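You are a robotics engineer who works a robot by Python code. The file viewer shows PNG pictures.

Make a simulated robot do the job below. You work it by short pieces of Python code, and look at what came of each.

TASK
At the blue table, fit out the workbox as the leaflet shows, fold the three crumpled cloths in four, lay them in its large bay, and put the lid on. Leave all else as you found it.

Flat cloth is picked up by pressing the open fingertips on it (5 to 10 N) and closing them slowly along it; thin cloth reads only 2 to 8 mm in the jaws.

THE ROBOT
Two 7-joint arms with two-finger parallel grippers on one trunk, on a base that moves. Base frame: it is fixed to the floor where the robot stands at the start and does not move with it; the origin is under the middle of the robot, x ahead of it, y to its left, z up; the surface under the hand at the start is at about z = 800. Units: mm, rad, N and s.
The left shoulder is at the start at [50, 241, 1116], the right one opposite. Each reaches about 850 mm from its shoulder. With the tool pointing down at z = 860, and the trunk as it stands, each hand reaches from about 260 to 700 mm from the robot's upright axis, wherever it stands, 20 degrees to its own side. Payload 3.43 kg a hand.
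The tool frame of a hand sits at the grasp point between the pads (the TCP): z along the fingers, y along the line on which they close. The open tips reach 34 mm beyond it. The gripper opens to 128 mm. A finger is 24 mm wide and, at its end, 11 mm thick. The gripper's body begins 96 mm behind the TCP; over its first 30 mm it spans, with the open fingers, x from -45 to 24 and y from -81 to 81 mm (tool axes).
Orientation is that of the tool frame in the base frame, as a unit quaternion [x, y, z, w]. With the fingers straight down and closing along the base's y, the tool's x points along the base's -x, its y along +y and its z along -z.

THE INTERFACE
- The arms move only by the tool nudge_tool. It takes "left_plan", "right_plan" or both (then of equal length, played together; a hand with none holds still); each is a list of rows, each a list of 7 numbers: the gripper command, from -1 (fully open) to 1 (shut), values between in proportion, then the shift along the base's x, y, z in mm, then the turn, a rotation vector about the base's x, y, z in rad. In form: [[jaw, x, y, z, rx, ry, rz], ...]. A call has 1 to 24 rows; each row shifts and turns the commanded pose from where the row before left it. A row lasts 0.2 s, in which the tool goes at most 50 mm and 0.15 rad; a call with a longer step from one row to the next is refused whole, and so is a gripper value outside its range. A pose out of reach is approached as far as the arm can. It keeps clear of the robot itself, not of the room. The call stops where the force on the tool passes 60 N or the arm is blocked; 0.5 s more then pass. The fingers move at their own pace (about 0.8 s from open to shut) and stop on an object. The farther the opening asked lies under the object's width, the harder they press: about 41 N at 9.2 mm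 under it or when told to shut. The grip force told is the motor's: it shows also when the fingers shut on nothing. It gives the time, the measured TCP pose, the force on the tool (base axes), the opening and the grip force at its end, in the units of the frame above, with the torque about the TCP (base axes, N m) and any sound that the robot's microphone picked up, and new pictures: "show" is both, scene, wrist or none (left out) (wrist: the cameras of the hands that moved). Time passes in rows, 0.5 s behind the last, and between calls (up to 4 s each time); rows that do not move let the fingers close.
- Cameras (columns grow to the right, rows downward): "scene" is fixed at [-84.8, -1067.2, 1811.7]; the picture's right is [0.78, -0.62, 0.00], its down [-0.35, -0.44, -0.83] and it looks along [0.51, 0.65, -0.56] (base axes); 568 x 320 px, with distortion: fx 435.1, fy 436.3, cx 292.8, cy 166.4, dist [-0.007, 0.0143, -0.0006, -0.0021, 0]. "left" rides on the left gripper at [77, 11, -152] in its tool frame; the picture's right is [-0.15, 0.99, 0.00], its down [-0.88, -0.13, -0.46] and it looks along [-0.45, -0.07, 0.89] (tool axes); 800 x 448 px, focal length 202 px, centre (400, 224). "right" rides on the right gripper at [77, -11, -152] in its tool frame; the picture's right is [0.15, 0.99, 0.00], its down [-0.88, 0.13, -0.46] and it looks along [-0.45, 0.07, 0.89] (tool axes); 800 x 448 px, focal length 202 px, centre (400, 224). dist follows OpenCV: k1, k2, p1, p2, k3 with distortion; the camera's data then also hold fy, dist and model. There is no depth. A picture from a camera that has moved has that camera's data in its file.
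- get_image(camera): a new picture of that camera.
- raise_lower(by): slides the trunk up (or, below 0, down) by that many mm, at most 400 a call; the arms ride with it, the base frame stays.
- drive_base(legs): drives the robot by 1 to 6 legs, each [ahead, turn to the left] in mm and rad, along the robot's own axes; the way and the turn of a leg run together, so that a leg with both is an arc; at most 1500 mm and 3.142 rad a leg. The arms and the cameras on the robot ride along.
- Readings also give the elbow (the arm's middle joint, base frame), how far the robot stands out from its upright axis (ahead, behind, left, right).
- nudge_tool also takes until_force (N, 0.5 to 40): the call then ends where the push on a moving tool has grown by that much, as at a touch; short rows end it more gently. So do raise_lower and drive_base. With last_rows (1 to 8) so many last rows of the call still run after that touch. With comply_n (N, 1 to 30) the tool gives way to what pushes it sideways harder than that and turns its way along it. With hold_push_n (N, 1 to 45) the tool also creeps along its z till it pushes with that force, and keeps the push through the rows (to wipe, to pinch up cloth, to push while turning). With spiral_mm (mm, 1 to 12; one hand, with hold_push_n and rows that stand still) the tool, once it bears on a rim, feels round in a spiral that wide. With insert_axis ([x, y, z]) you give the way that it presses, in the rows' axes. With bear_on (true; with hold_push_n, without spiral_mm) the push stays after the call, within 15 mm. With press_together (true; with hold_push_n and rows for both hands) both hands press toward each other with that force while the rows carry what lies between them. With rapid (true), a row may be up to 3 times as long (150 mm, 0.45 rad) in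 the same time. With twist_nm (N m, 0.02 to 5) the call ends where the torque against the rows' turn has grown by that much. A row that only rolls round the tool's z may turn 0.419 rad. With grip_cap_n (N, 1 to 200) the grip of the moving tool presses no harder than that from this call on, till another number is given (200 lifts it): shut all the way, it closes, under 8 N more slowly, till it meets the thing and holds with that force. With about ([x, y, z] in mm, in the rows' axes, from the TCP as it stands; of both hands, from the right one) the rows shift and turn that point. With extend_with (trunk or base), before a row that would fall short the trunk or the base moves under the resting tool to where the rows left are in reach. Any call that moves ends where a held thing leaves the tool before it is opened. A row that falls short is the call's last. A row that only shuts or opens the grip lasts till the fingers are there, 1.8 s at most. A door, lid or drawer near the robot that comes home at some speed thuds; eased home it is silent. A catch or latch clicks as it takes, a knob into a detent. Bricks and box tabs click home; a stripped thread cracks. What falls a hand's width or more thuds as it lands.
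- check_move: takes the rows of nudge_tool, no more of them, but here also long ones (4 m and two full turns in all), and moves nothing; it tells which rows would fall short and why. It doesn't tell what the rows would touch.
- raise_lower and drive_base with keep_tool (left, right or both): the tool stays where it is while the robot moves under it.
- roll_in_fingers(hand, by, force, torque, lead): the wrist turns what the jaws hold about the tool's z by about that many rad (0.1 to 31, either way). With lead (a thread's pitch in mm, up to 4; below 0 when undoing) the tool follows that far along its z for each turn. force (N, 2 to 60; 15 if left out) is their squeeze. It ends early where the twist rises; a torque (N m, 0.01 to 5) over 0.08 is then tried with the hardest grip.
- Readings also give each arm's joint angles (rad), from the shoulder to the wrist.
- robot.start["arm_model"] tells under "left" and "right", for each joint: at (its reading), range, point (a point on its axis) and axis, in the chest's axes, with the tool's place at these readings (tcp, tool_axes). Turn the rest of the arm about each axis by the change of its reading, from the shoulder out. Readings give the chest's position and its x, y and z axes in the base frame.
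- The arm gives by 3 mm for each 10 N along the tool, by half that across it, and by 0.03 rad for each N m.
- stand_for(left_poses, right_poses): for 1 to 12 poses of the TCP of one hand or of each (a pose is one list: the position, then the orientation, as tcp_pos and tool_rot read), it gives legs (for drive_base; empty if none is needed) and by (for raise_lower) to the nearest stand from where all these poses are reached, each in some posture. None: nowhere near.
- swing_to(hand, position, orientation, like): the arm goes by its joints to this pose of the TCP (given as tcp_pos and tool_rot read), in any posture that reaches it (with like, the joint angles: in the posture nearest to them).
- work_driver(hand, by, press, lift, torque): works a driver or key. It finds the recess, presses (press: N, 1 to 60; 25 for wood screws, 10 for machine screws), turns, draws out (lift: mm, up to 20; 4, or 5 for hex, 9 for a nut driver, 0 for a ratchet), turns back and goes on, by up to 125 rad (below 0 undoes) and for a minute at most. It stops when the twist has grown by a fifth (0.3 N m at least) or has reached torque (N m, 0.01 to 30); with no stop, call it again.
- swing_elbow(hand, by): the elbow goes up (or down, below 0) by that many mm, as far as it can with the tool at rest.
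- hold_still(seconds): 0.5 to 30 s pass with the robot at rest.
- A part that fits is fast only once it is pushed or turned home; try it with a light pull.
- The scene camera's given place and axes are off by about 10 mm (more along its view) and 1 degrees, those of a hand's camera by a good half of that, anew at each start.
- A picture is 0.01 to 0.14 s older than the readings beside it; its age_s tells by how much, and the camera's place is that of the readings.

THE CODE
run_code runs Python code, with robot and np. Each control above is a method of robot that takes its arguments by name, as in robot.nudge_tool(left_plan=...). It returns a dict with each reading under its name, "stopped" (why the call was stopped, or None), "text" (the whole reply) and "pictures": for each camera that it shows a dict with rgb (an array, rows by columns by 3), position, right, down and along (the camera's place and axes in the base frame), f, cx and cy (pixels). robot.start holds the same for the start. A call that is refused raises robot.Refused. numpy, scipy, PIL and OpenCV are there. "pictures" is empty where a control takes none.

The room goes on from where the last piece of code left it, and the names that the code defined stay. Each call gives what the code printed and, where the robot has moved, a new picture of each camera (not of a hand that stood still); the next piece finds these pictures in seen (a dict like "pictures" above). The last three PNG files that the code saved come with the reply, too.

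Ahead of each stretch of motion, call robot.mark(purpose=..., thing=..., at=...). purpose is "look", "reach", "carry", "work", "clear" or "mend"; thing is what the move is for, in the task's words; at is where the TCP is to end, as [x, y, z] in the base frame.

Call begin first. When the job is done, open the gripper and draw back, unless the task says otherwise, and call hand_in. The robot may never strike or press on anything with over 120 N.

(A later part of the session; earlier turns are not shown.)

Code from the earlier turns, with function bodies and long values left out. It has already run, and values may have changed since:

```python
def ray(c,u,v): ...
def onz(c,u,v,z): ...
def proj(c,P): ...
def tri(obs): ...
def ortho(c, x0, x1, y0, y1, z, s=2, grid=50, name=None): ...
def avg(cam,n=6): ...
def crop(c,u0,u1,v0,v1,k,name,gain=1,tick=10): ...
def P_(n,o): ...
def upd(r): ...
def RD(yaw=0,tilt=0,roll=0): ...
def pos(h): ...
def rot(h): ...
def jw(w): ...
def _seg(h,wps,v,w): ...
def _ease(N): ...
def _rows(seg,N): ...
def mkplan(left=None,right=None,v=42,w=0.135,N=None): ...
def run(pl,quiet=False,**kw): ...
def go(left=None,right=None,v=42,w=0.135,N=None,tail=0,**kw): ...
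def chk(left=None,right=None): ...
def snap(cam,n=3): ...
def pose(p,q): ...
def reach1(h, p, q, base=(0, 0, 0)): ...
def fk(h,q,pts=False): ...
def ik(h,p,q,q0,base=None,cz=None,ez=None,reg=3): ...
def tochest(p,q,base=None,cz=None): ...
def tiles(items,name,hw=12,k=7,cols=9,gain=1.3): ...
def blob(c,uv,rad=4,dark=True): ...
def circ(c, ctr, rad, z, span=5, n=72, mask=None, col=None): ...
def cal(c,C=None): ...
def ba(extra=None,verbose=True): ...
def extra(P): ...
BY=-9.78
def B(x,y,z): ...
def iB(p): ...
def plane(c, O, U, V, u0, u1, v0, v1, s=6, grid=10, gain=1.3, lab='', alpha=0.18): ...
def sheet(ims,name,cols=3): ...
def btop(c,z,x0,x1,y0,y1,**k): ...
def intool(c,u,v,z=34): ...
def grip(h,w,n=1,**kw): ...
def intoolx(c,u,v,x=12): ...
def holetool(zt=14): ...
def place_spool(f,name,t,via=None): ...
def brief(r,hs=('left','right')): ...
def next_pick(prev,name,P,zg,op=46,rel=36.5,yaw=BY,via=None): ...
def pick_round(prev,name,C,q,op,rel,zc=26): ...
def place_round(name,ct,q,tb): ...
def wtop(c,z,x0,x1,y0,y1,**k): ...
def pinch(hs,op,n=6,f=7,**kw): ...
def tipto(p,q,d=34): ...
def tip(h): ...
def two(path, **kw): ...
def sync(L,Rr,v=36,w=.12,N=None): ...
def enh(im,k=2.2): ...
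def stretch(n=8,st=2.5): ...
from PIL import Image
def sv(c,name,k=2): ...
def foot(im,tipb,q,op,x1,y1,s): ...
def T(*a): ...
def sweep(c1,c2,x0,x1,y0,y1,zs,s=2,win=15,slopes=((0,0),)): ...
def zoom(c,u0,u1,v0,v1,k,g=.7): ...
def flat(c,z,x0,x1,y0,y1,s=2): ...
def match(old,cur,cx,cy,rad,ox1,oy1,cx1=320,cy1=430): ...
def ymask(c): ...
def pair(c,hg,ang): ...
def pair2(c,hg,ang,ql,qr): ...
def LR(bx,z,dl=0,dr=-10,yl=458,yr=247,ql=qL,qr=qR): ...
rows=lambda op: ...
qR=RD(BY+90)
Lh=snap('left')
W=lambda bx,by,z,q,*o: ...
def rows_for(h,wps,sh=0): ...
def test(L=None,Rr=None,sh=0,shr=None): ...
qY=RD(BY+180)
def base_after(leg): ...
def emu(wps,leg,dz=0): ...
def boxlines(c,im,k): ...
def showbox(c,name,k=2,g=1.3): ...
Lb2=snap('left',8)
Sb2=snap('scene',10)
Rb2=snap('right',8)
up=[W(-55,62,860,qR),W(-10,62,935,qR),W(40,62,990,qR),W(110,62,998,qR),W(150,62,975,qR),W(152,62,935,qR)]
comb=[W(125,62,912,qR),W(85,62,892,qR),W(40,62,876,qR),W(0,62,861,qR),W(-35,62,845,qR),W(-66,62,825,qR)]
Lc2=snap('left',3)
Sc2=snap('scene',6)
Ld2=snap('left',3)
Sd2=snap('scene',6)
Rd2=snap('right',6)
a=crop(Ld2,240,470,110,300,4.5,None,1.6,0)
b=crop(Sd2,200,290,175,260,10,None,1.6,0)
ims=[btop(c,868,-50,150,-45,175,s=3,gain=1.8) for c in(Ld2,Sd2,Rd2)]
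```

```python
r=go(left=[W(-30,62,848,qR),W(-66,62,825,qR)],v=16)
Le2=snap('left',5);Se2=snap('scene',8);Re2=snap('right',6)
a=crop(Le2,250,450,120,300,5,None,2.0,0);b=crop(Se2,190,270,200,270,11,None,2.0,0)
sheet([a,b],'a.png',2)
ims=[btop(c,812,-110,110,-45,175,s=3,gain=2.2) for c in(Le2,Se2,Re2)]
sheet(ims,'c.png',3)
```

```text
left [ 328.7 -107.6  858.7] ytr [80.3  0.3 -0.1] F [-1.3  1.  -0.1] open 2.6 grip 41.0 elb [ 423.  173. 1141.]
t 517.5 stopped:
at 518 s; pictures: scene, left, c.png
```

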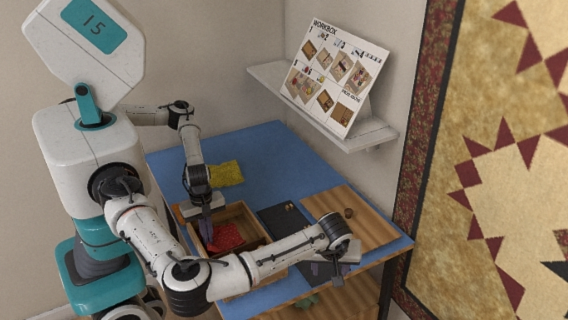

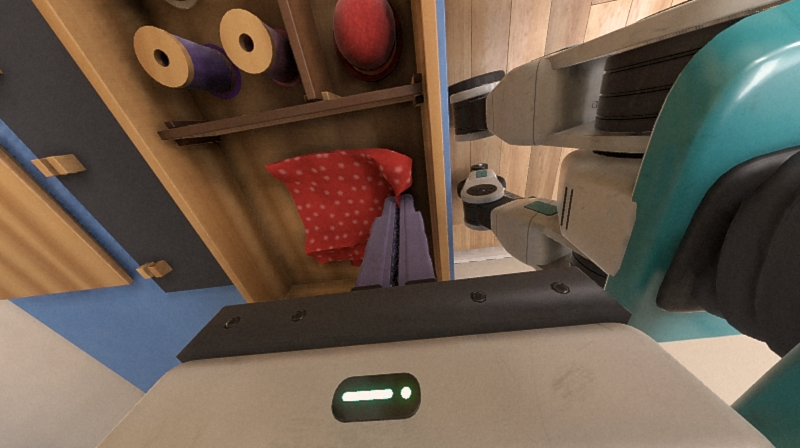

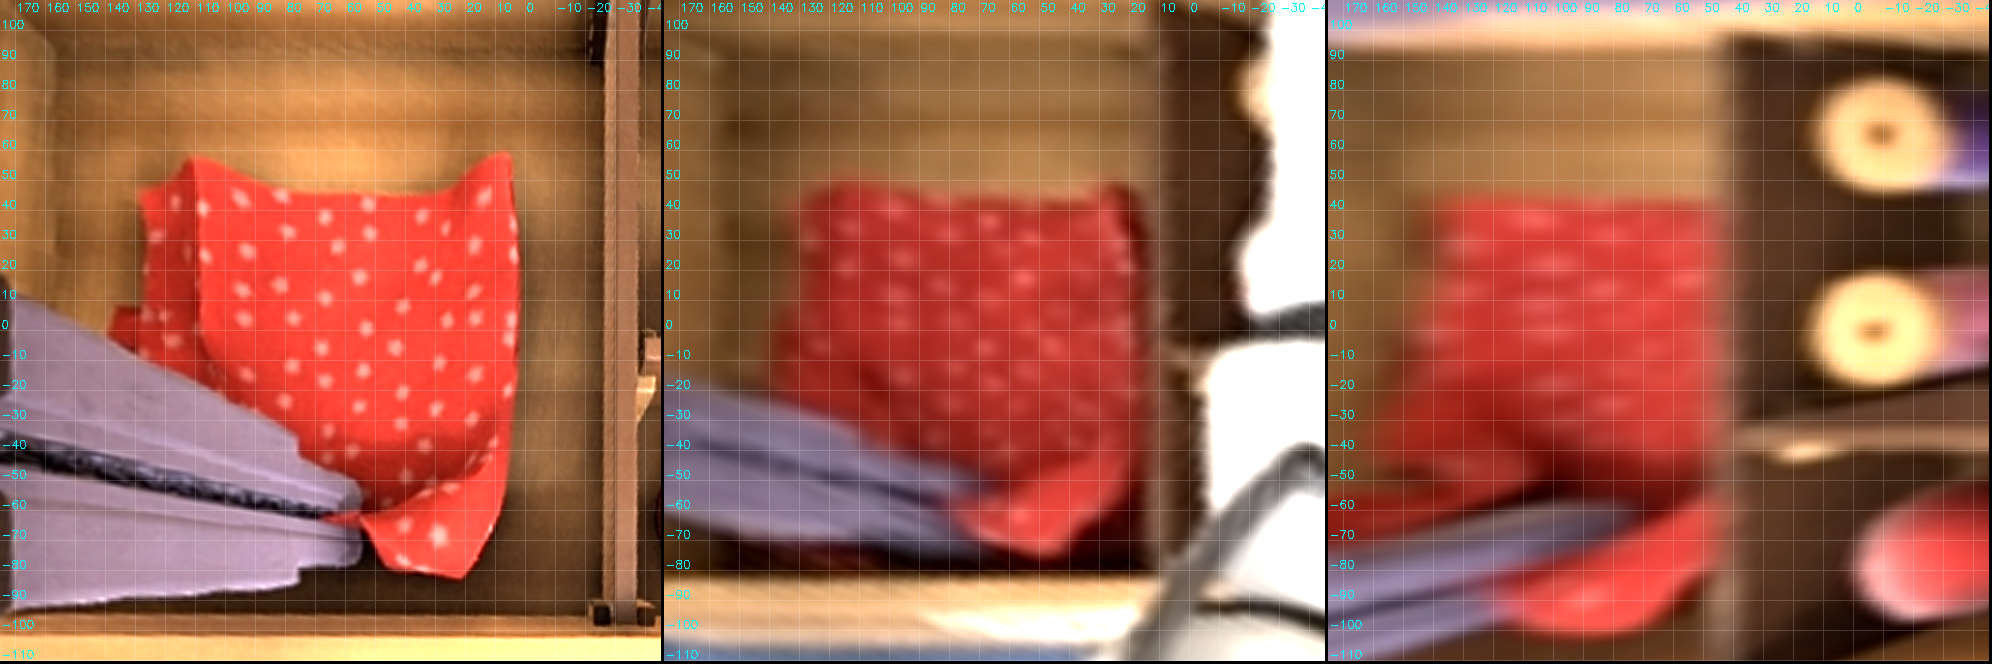

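```python
robot.mark(purpose='clear',thing='red cloth',at=list(tipto(B(-20,130,930),RD(BY+110))))
r=go(left=[W(-65,62,826,qR,22)],N=3,quiet=True)
r=go(left=[W(-64,62,880,qR,24),W(-30,100,925,RD(BY+105),36)],v=30)
Lf2=snap('left',5);Sf2=snap('scene',8);Rf2=snap('right',6)
ims=[btop(c,814,-110,110,-45,175,s=3,gain=2.0) for c in(Lf2,Sf2,Rf2)]
sheet(ims,'c.png',3)
crop(Lf2,260,520,40,240,5,'a.png',2.0,0)
```

```text
left [369.2 -76.  959.8] ytr [95.2  0.3  0.3] F [-0.4  0.3 -2.5] open 35.6 grip 0.2 elb [ 437.  216. 1192.]
t 520.0 stopped:
at 520 s; pictures: scene, left, c.png, a.png
```

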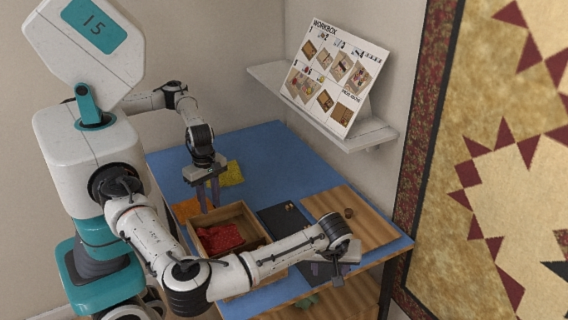

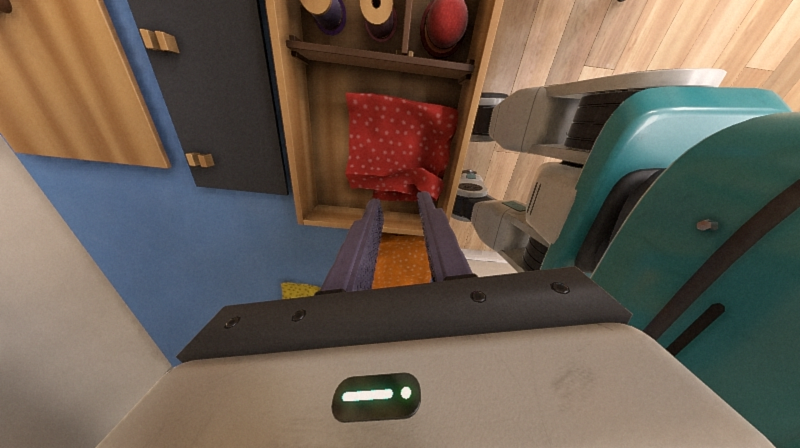

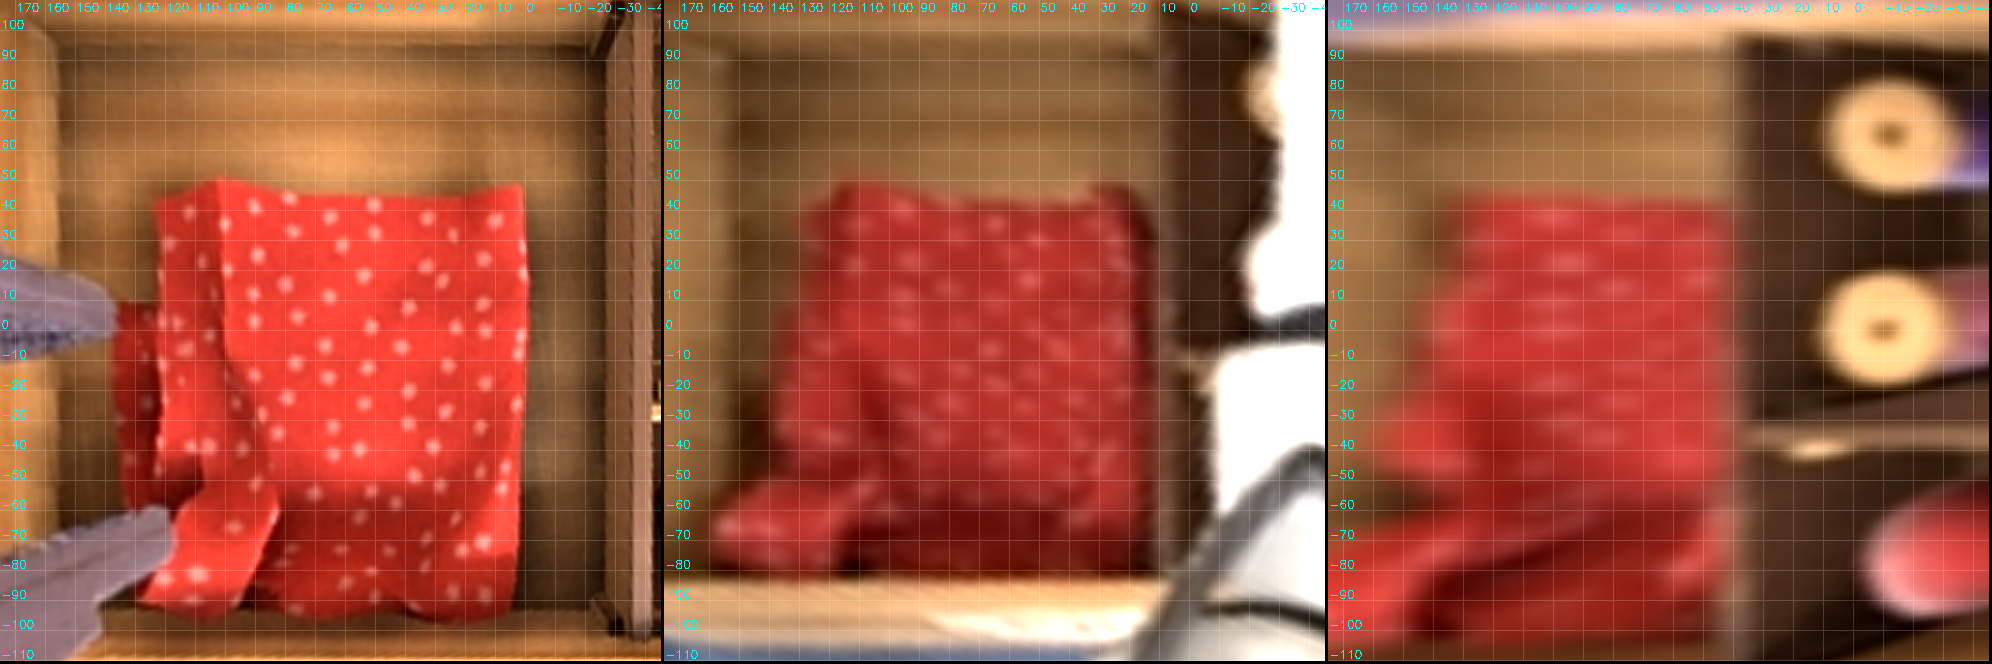

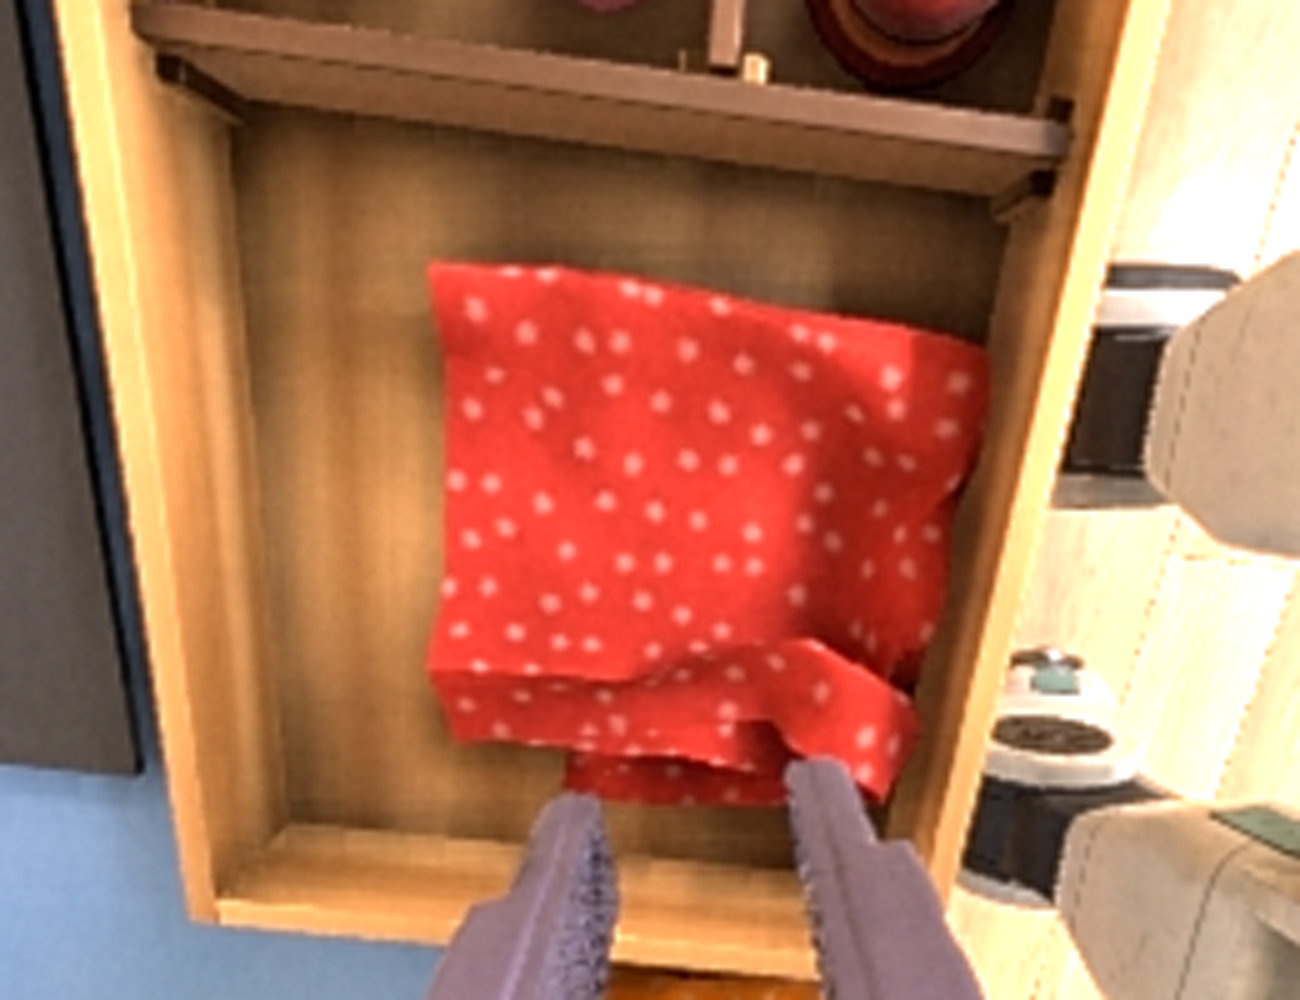

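```python
def rim_tri(c1,p1,c2,p2,z0=814):
    # points read off the rectified views (bx,by) at plane z0
    u1=proj(cal(c1),B(*p1,z0));u2=proj(cal(c2),B(*p2,z0))
    P,res=T((c1,*u1),(c2,*u2));return iB(P).round(1),np.round(res,1)
print(rim_tri(Lf2,(-90,127),Sf2,(-66,158)))
print(rim_tri(Lf2,(50,102),Sf2,(49,113)))
a=crop(Sf2,190,260,210,270,14,None,2.0,5);b=crop(Rf2,500,580,225,290,12,None,2.0,5)
sheet([a,b],'a.png',2)
crop(Lf2,370,470,120,210,12,'b.png',1.8,5)
```

```text
(array([-78.3, 110.4, 858.3]), array([[-1.3, -1.1],
       [-0.7, -0.2]]))
(array([ 45.4,  98.5, 827.6]), array([[ 0.9,  0.2],
       [ 0.3, -0.1]]))
at 520 s; pictures: a.png, b.png
```

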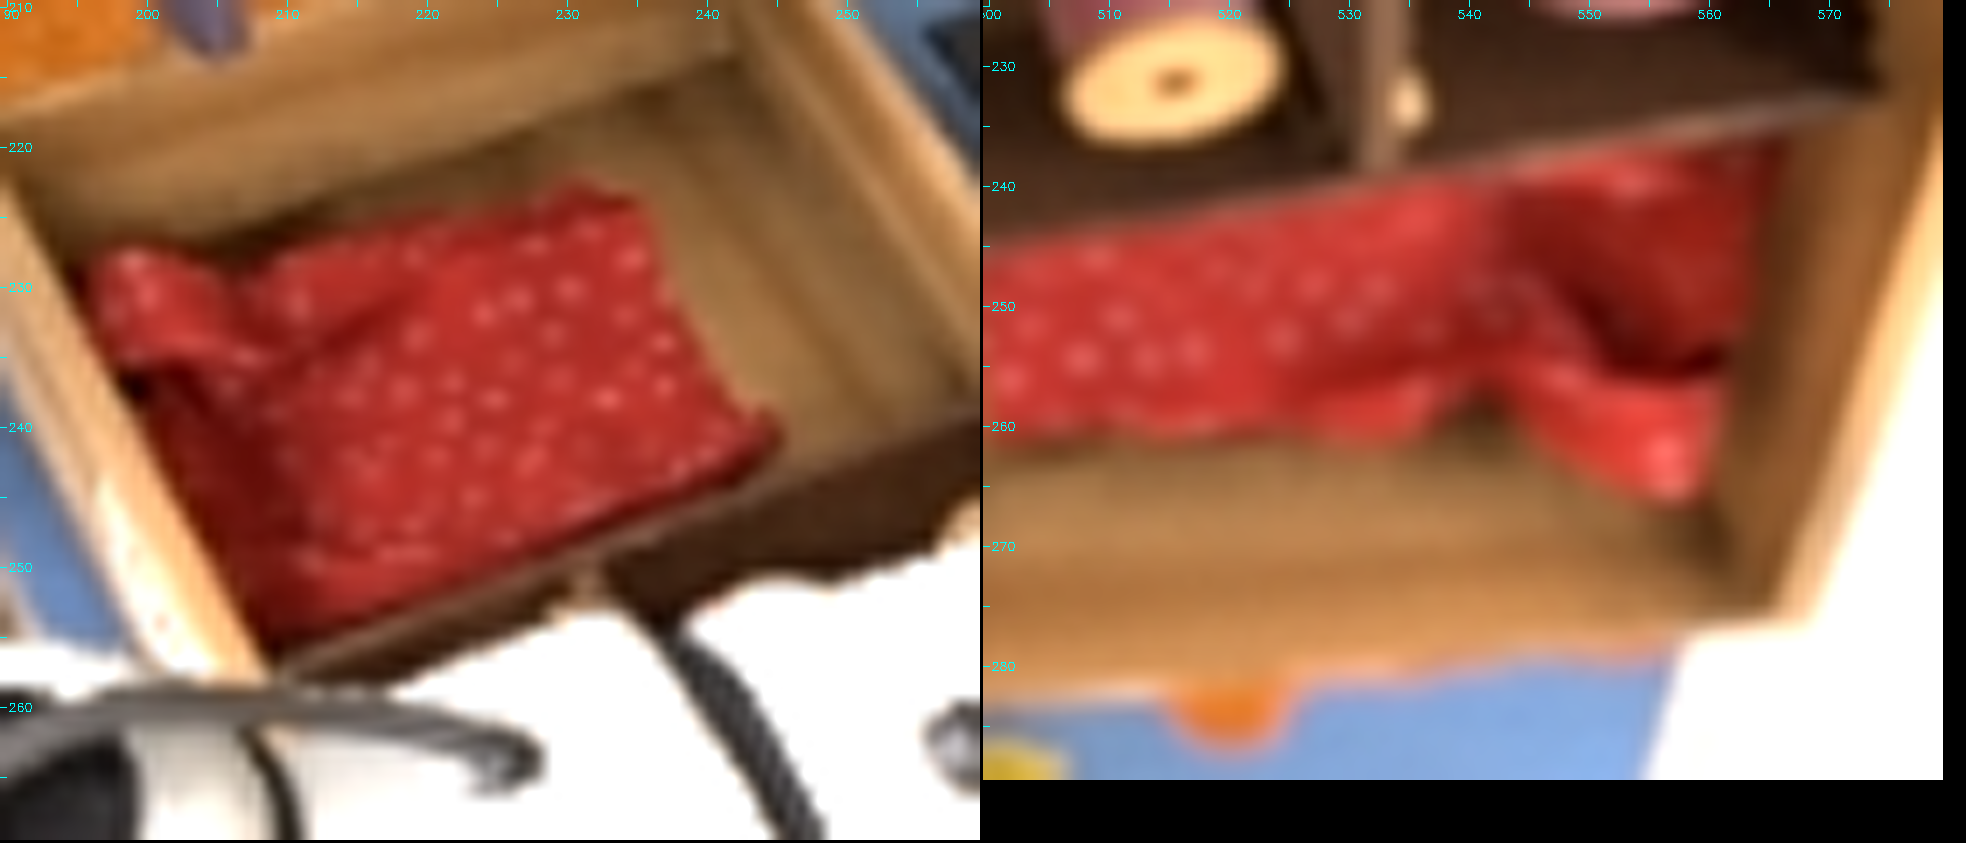

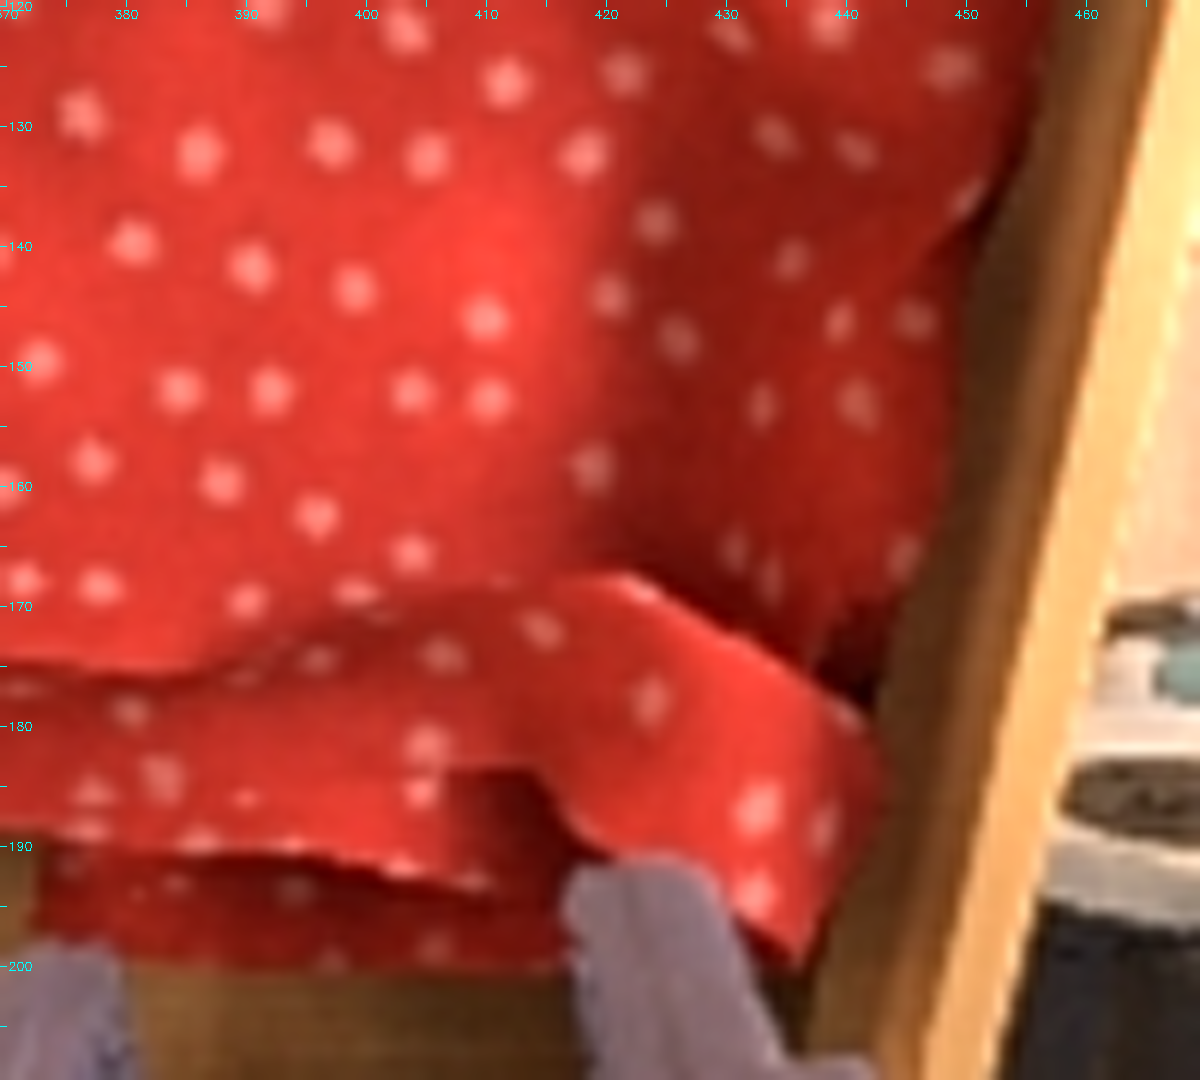

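```python
robot.mark(purpose='work',thing='red cloth, pat its standing fold flat',at=list(tipto(B(-71,102,816),qR)))
print(test([W(-68,102,880,qR,0),W(-71,102,816,qR,0)]))
r=go(left=[W(-62,102,885,qR,6),W(-69,102,850,qR,2),W(-71,102,824,qR,2)],v=20,quiet=True)
r=go(left=[W(-71,102,811,qR,2)],N=3,until_force=6)
print(iB(tip('left')))
robot.mark(purpose='reach',thing='yellow cloth, folded edge',at=list(tipto(B(137,478,805),RD(BY+166))))
r=go(left=[W(-69,102,875,qR,8),W(-30,150,925,RD(BY+105),30)],v=30)
Lg2=snap('left',5);Sg2=snap('scene',8);Rg2=snap('right',6)
ims=[btop(c,814,-110,110,-45,175,s=3,gain=2.0) for c in(Lg2,Sg2,Rg2)]
sheet(ims,'c.png',3)
a=crop(Sg2,190,260,210,270,14,None,2.0,5);b=crop(Rg2,500,580,225,290,12,None,2.0,5)
sheet([a,b],'a.png',2)
```

```text
every row is in reach
left [329.7 -67.2 847.7] ytr [79.9  0.  -0.2] F [0.6 1.9 0.6] open 0.0 grip 28.2 elb [ 428.  212. 1134.]
t 523.4 stopped: stopped in row 3 (left hand): the force on the tool changed by as much as was asked; the commanded pose now li 
[-70.5 101.9 813.7]
left [377.9 -26.2 958.6] ytr [95.4 -0.5  0. ] F [ 0.1  2.4 -2.2] open 30.0 grip 0.0 elb [ 436.  271. 1192.]
t 525.3 stopped:
at 525 s; pictures: scene, left, c.png, a.png
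```

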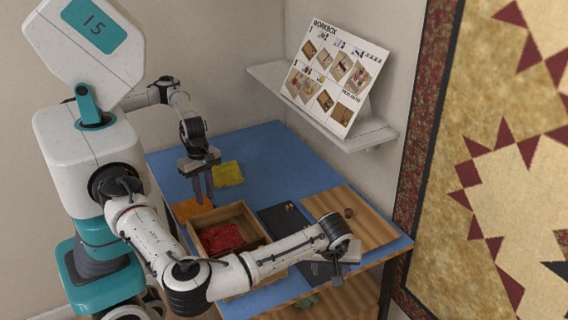

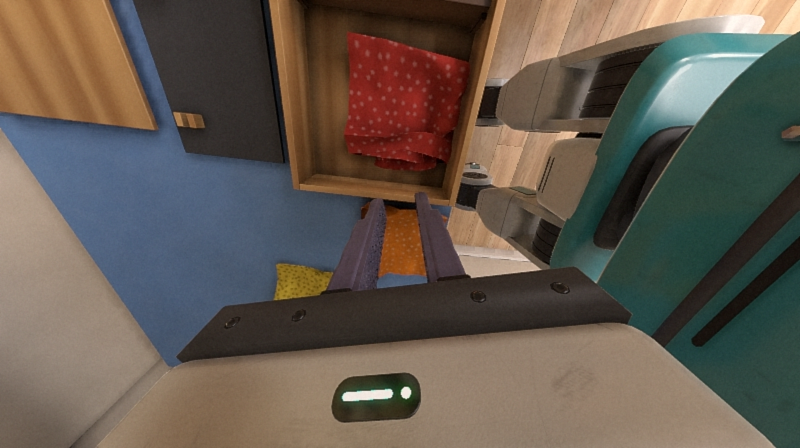

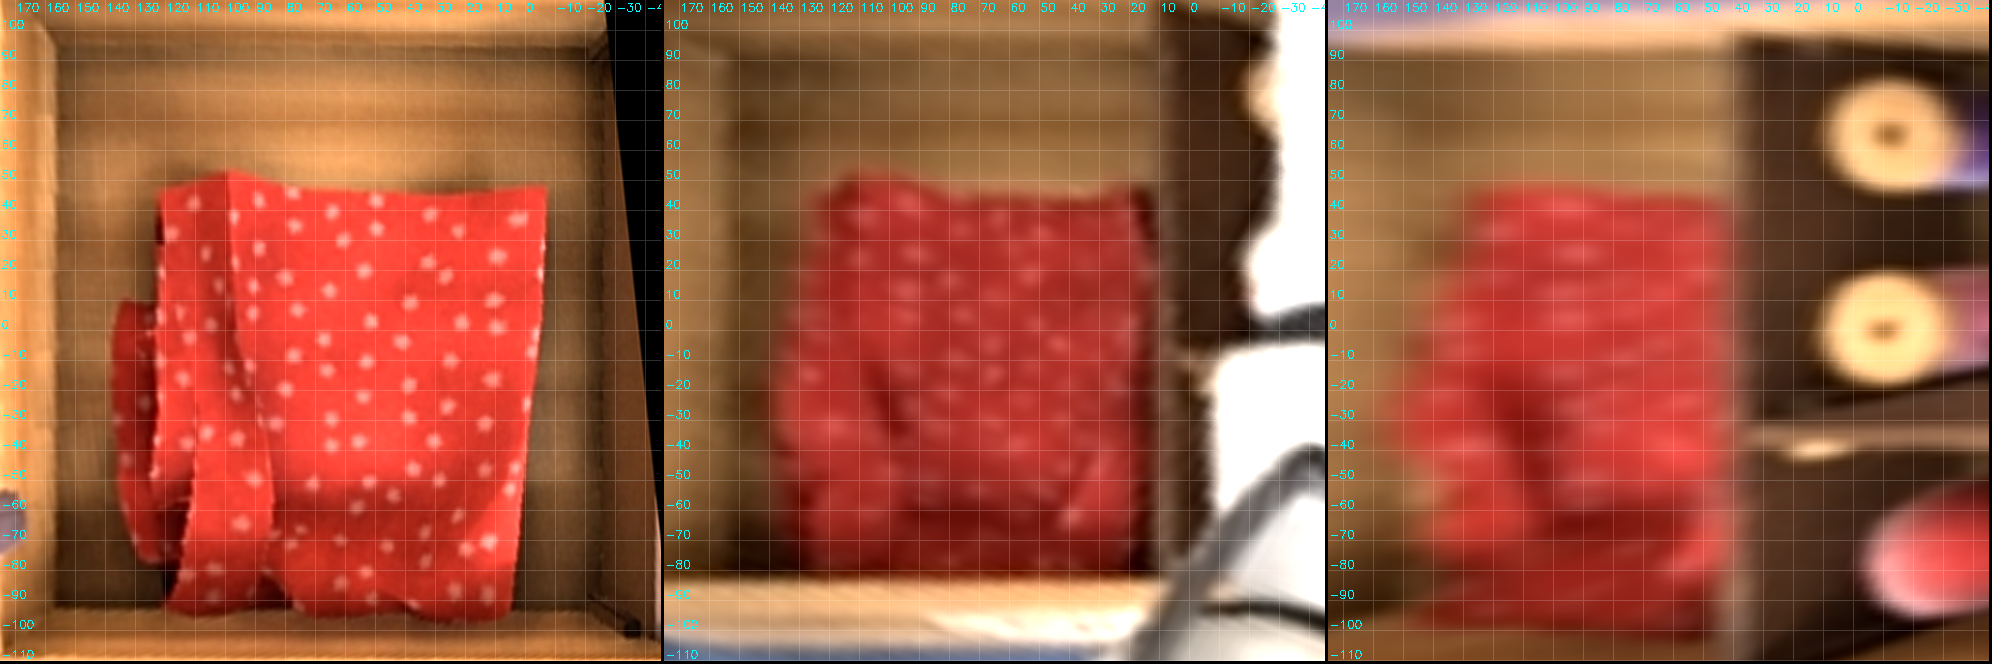

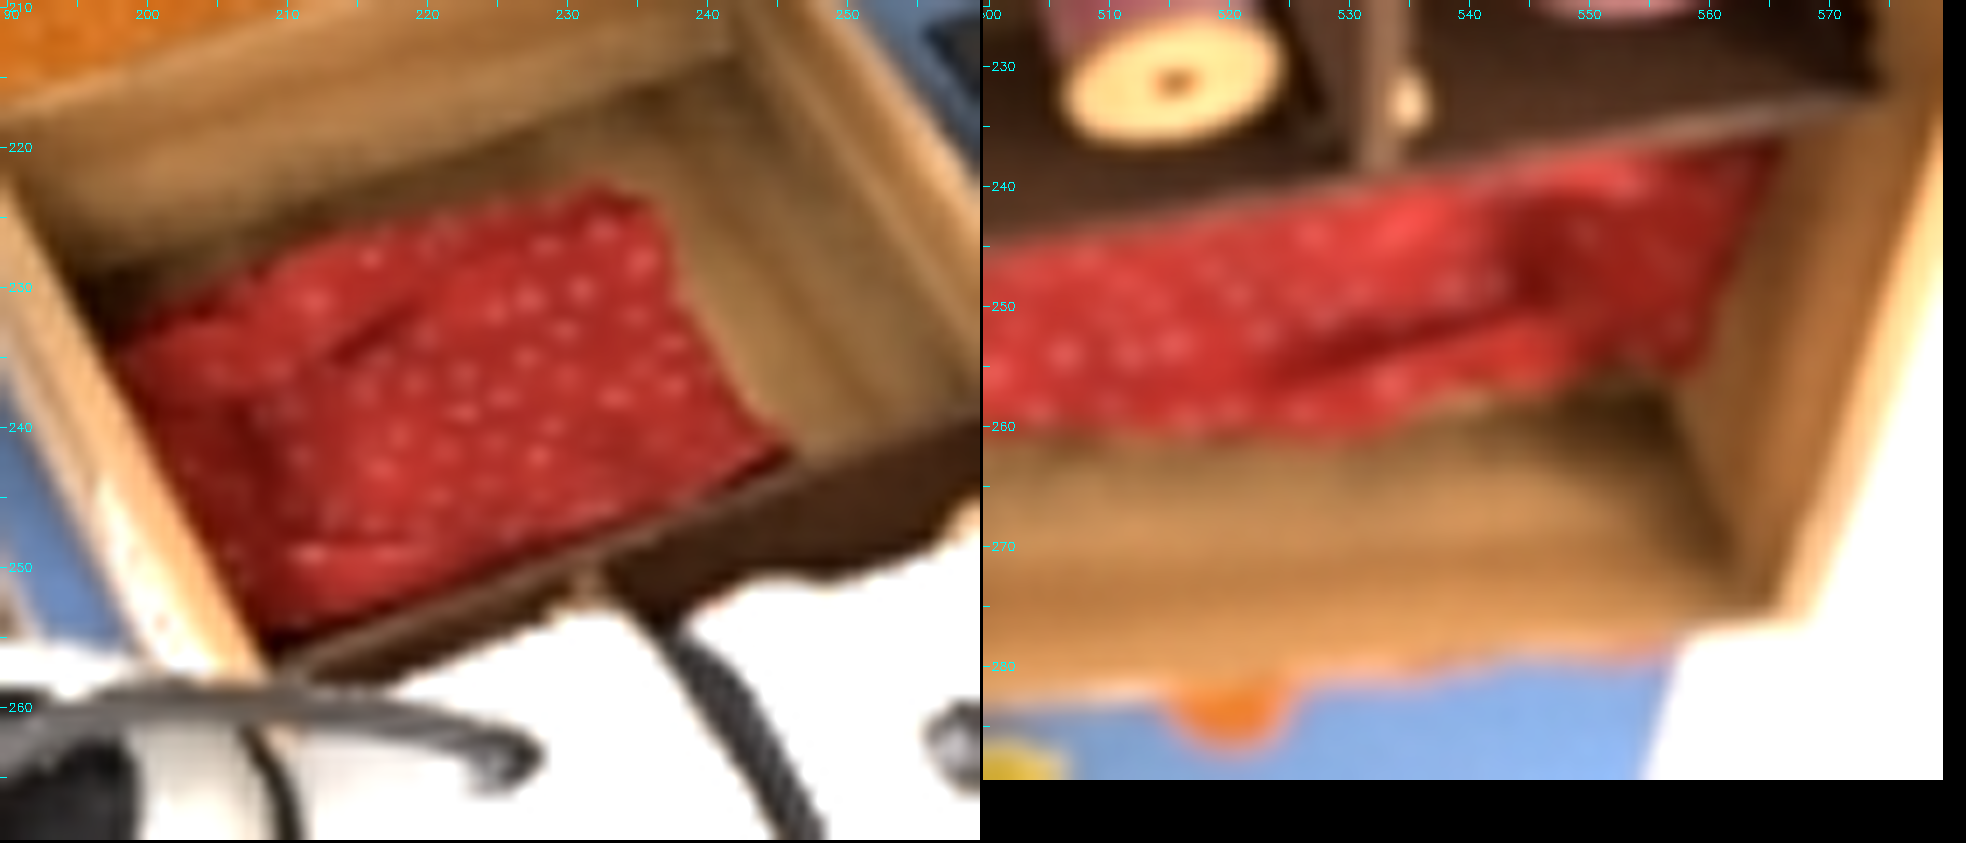

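```python
qYp=RD(BY+165)
Lw=[W(50,320,925,RD(BY+135),44),W(130,465,885,qYp,48),W(136,476,865,qYp,48)]
print(test(Lw))
r=go(left=Lw,v=40)
Lh2=snap('left',5)
i1=btop(Lh2,810,20,230,310,540,s=4,gain=1.3);i2=btop(Lh,810,20,230,310,540,s=4,gain=1.3)
sheet([i1,i2],'c.png',2)
xs,ys,Z,bq=sweep(Lh2,Lh,50,200,340,500,(799,850),s=1.5,win=16,slopes=((0,0),(0,.3),(0,-.3),(.3,0),(-.3,0)))
print('   ',' '.join('%3d'%y for y in range(490,345,-10)))
for x in range(190,55,-10):
    i=np.argmin(abs(xs-x))
    print('%3d'%x,' '.join(('%3d'%(Z[i,np.argmin(abs(ys-y))]-800) if bq[i,np.argmin(abs(ys-y))]>.6 else '  .') for y in range(490,345,-10)))
```

```text
every row is in reach
left [596.9 265.9 898.5] ytr [155.2   0.2  -0.1] F [ 0.2  1.5 -1.6] open 47.9 grip 0.0 elb [ 359.  444. 1174.]
t 528.2 stopped:  
    490 480 470 460 450 440 430 420 410 400 390 380 370 360 350
190  -1  18  26  33  38  40  30  23  17  13  10   6   5   7   9
180   0  18  24  30  35  36  35  32  25  20  15  11   8   7   9
170   5  19  24  27  30  32  33  31  27  23  19  14   9   7   8
160  10  19  23  23  25  29  29  28  24  21  17  13   9   7   7
150   9  17  21  21  22  25  26  25  23  21  17  12   8   7   7
140   7  14  18  19  21  23  22  22  23  21  17  13  10   8   6
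130   7  14  19  19   .  20  20  20  21  21  18  15  12  10   7
120   9  17  19   .   .   .  19  18  20  21  20  16  14  12  11
110  14  19  18   .   .   .   .  18  19  21  21  18  15  12  11
100  15  18  18   .   .   .   .  16  18  19  21  19  15  11   8
 90   9   .   .   .   .   .   .   .  16  16  19  17  14  10   6
 80   .   .   .   .   .   .   .   .  12  14  16  14  12   8   5
 70   .   .  22   .   .   .   .   .   9  12  14  11   9   8   9
 60   .   .   .   .   .   .   .   7   7  12  12   8   6   5   8
at 528 s; pictures: scene, left, c.png
```

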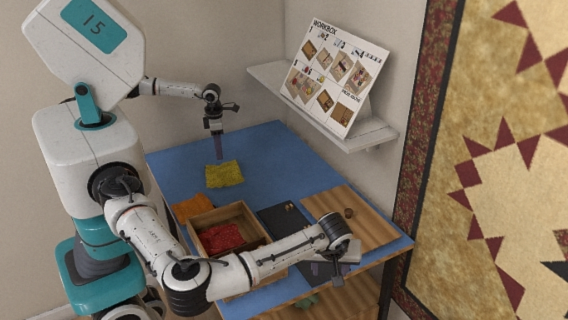

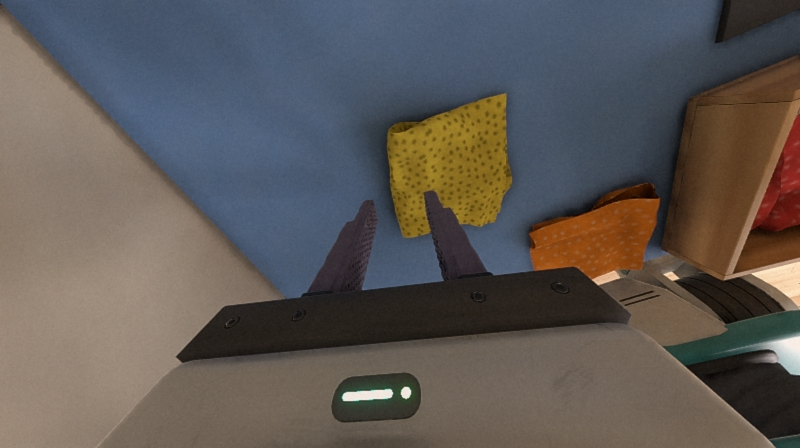

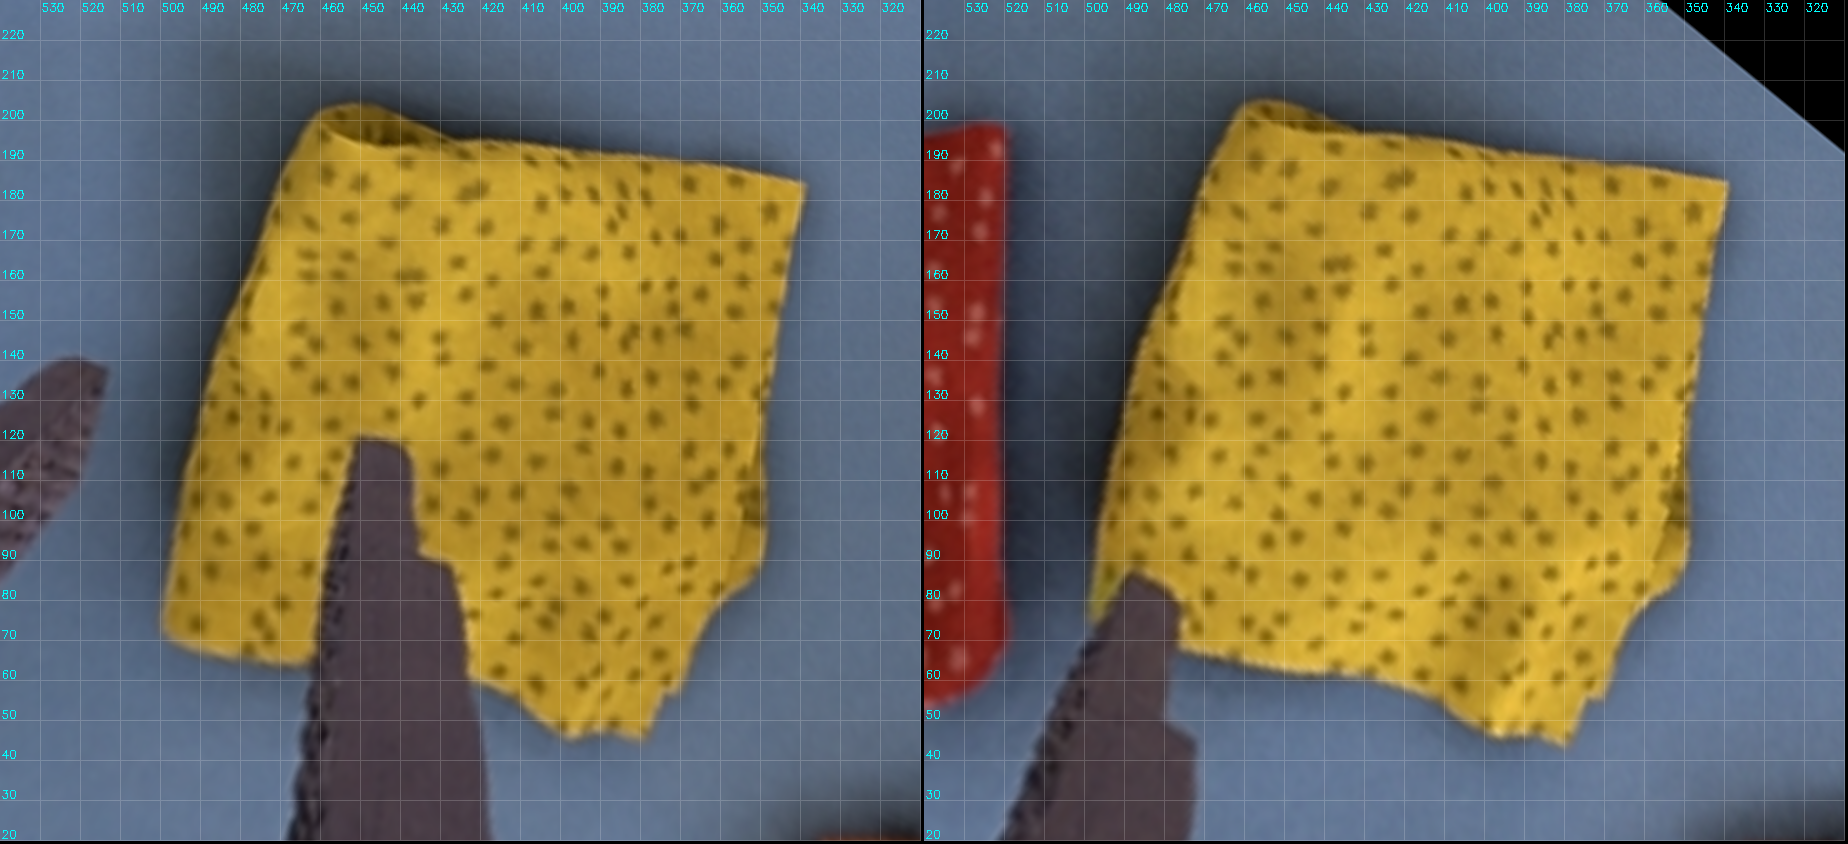

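```python
r=go(left=[W(134.5,479,835,qYp,42),W(134.5,479,807,qYp,40)],v=20,quiet=True)
r=pinch(['left'],40,n=6,f=7)
print(iB(tip('left')))
Li2=snap('left',4)
Image.fromarray(btop(Li2,810,20,230,310,540,s=4,gain=1.3)).save('c.png')
crop(Li2,330,570,90,300,5,'a.png',1.3,0)
```

```text
left [597.2 269.5 836.4] ytr [155.3  -0.1  -0. ] F [1.  3.4 5.8] open 2.0 grip 26.1 elb [ 359.  437. 1148.]
t 532.0 stopped:  
[135.9 479.2 802.4]
at 532 s; pictures: scene, left, c.png, a.png
```

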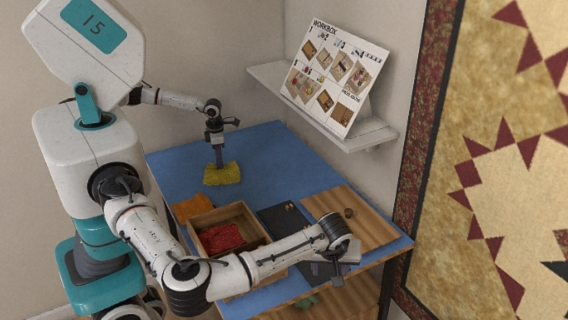

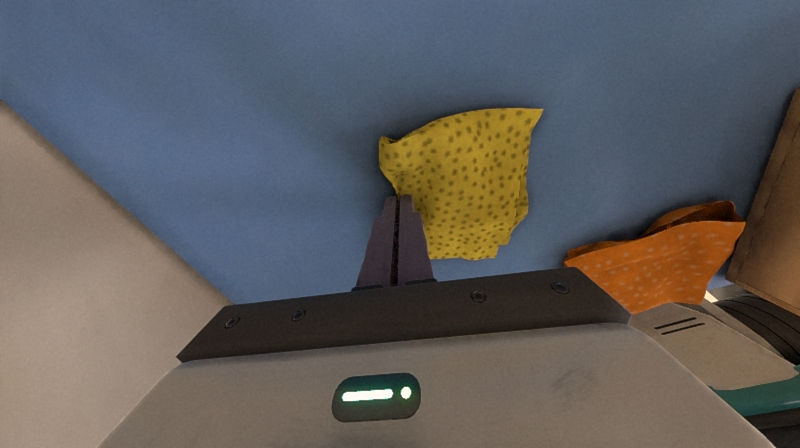

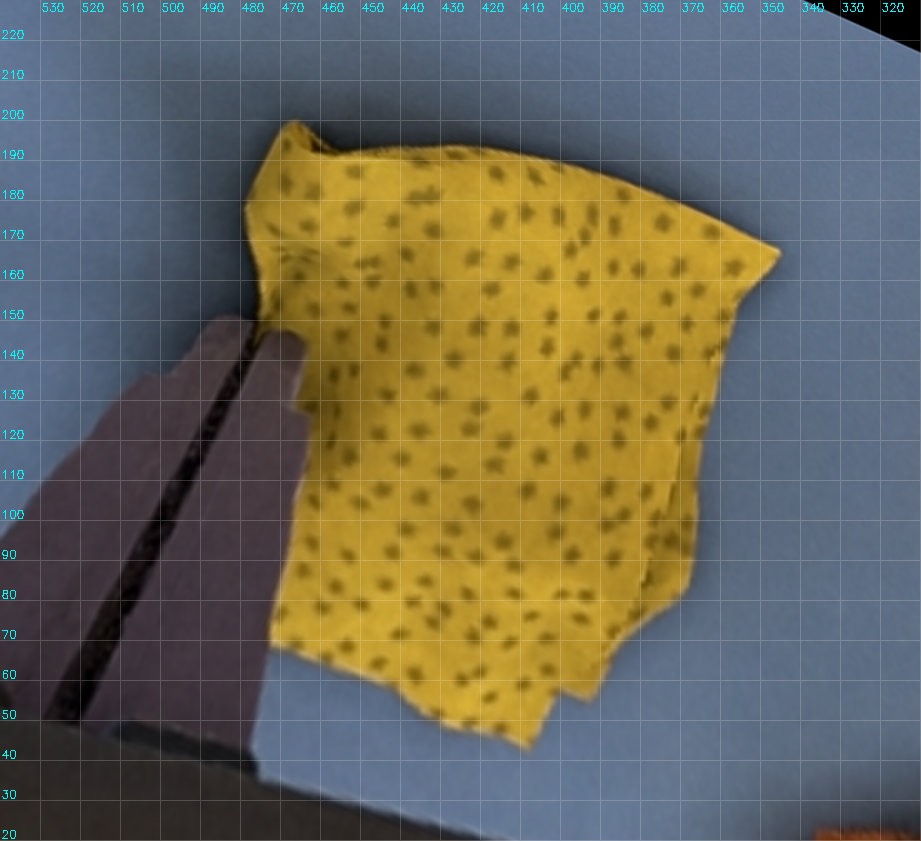

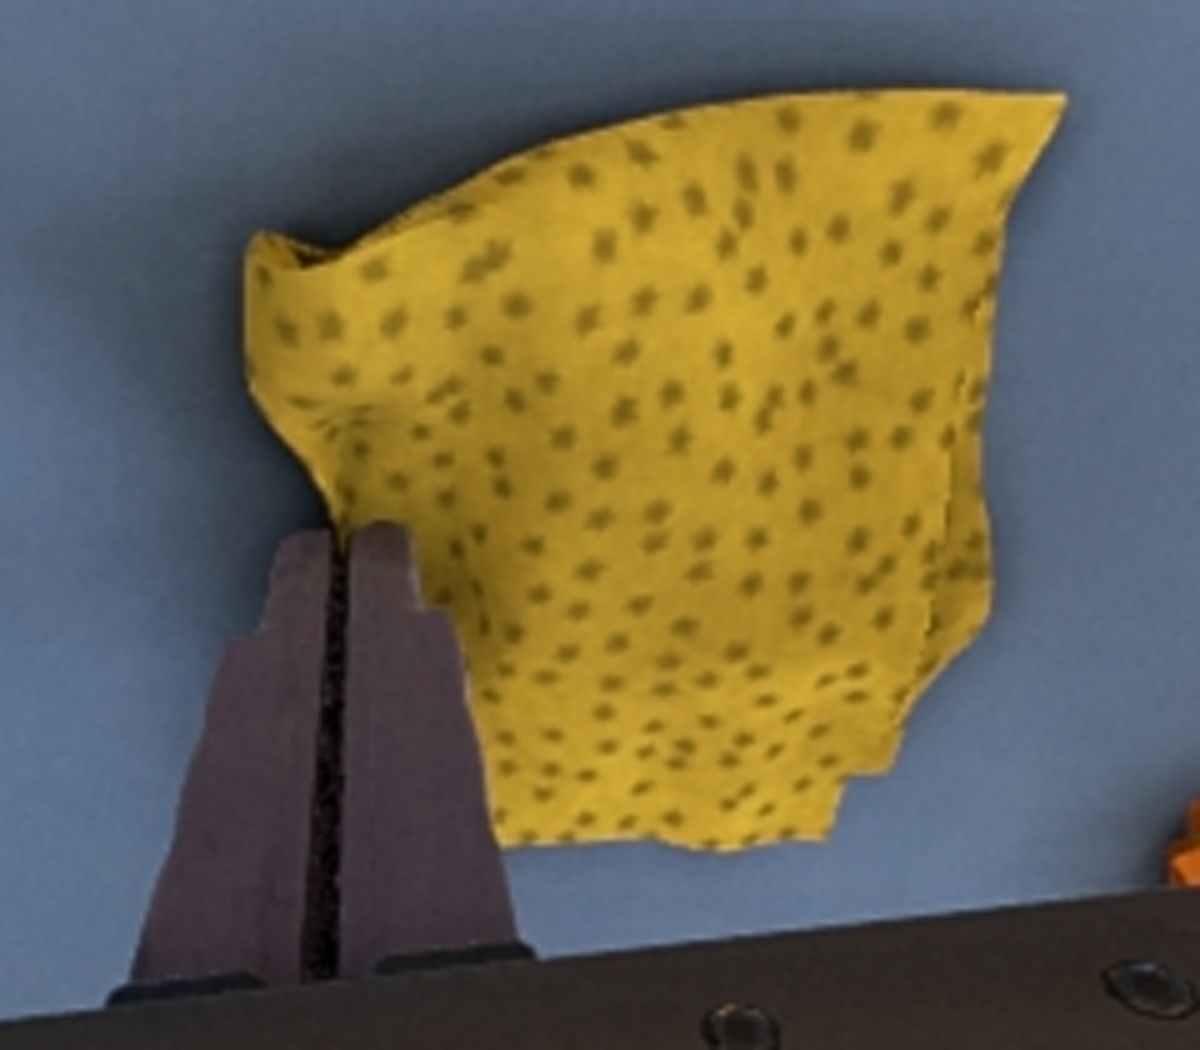

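```python
robot.mark(purpose='carry',thing='yellow cloth, to the large bay',at=list(tipto(B(18,130,838),qY)))
r=go(left=[W(135,475,835,qYp),W(129,450,885,qYp)],v=20)
Lj2=snap('left',4);Sj2=snap('scene',8)
a=crop(Lj2,320,520,100,300,4.5,None,1.3,0);b=crop(Sj2,185,265,125,205,11,None,1.5,0)
sheet([a,b],'a.png',2)
```

```text
left [583.9 242.4 914.5] ytr [155.3   0.2   0. ] F [-0.1  1.  -2.2] open 2.0 grip 25.8 elb [ 361.  442. 1177.]
t 534.0 stopped:
at 534 s; pictures: scene, left, a.png
```

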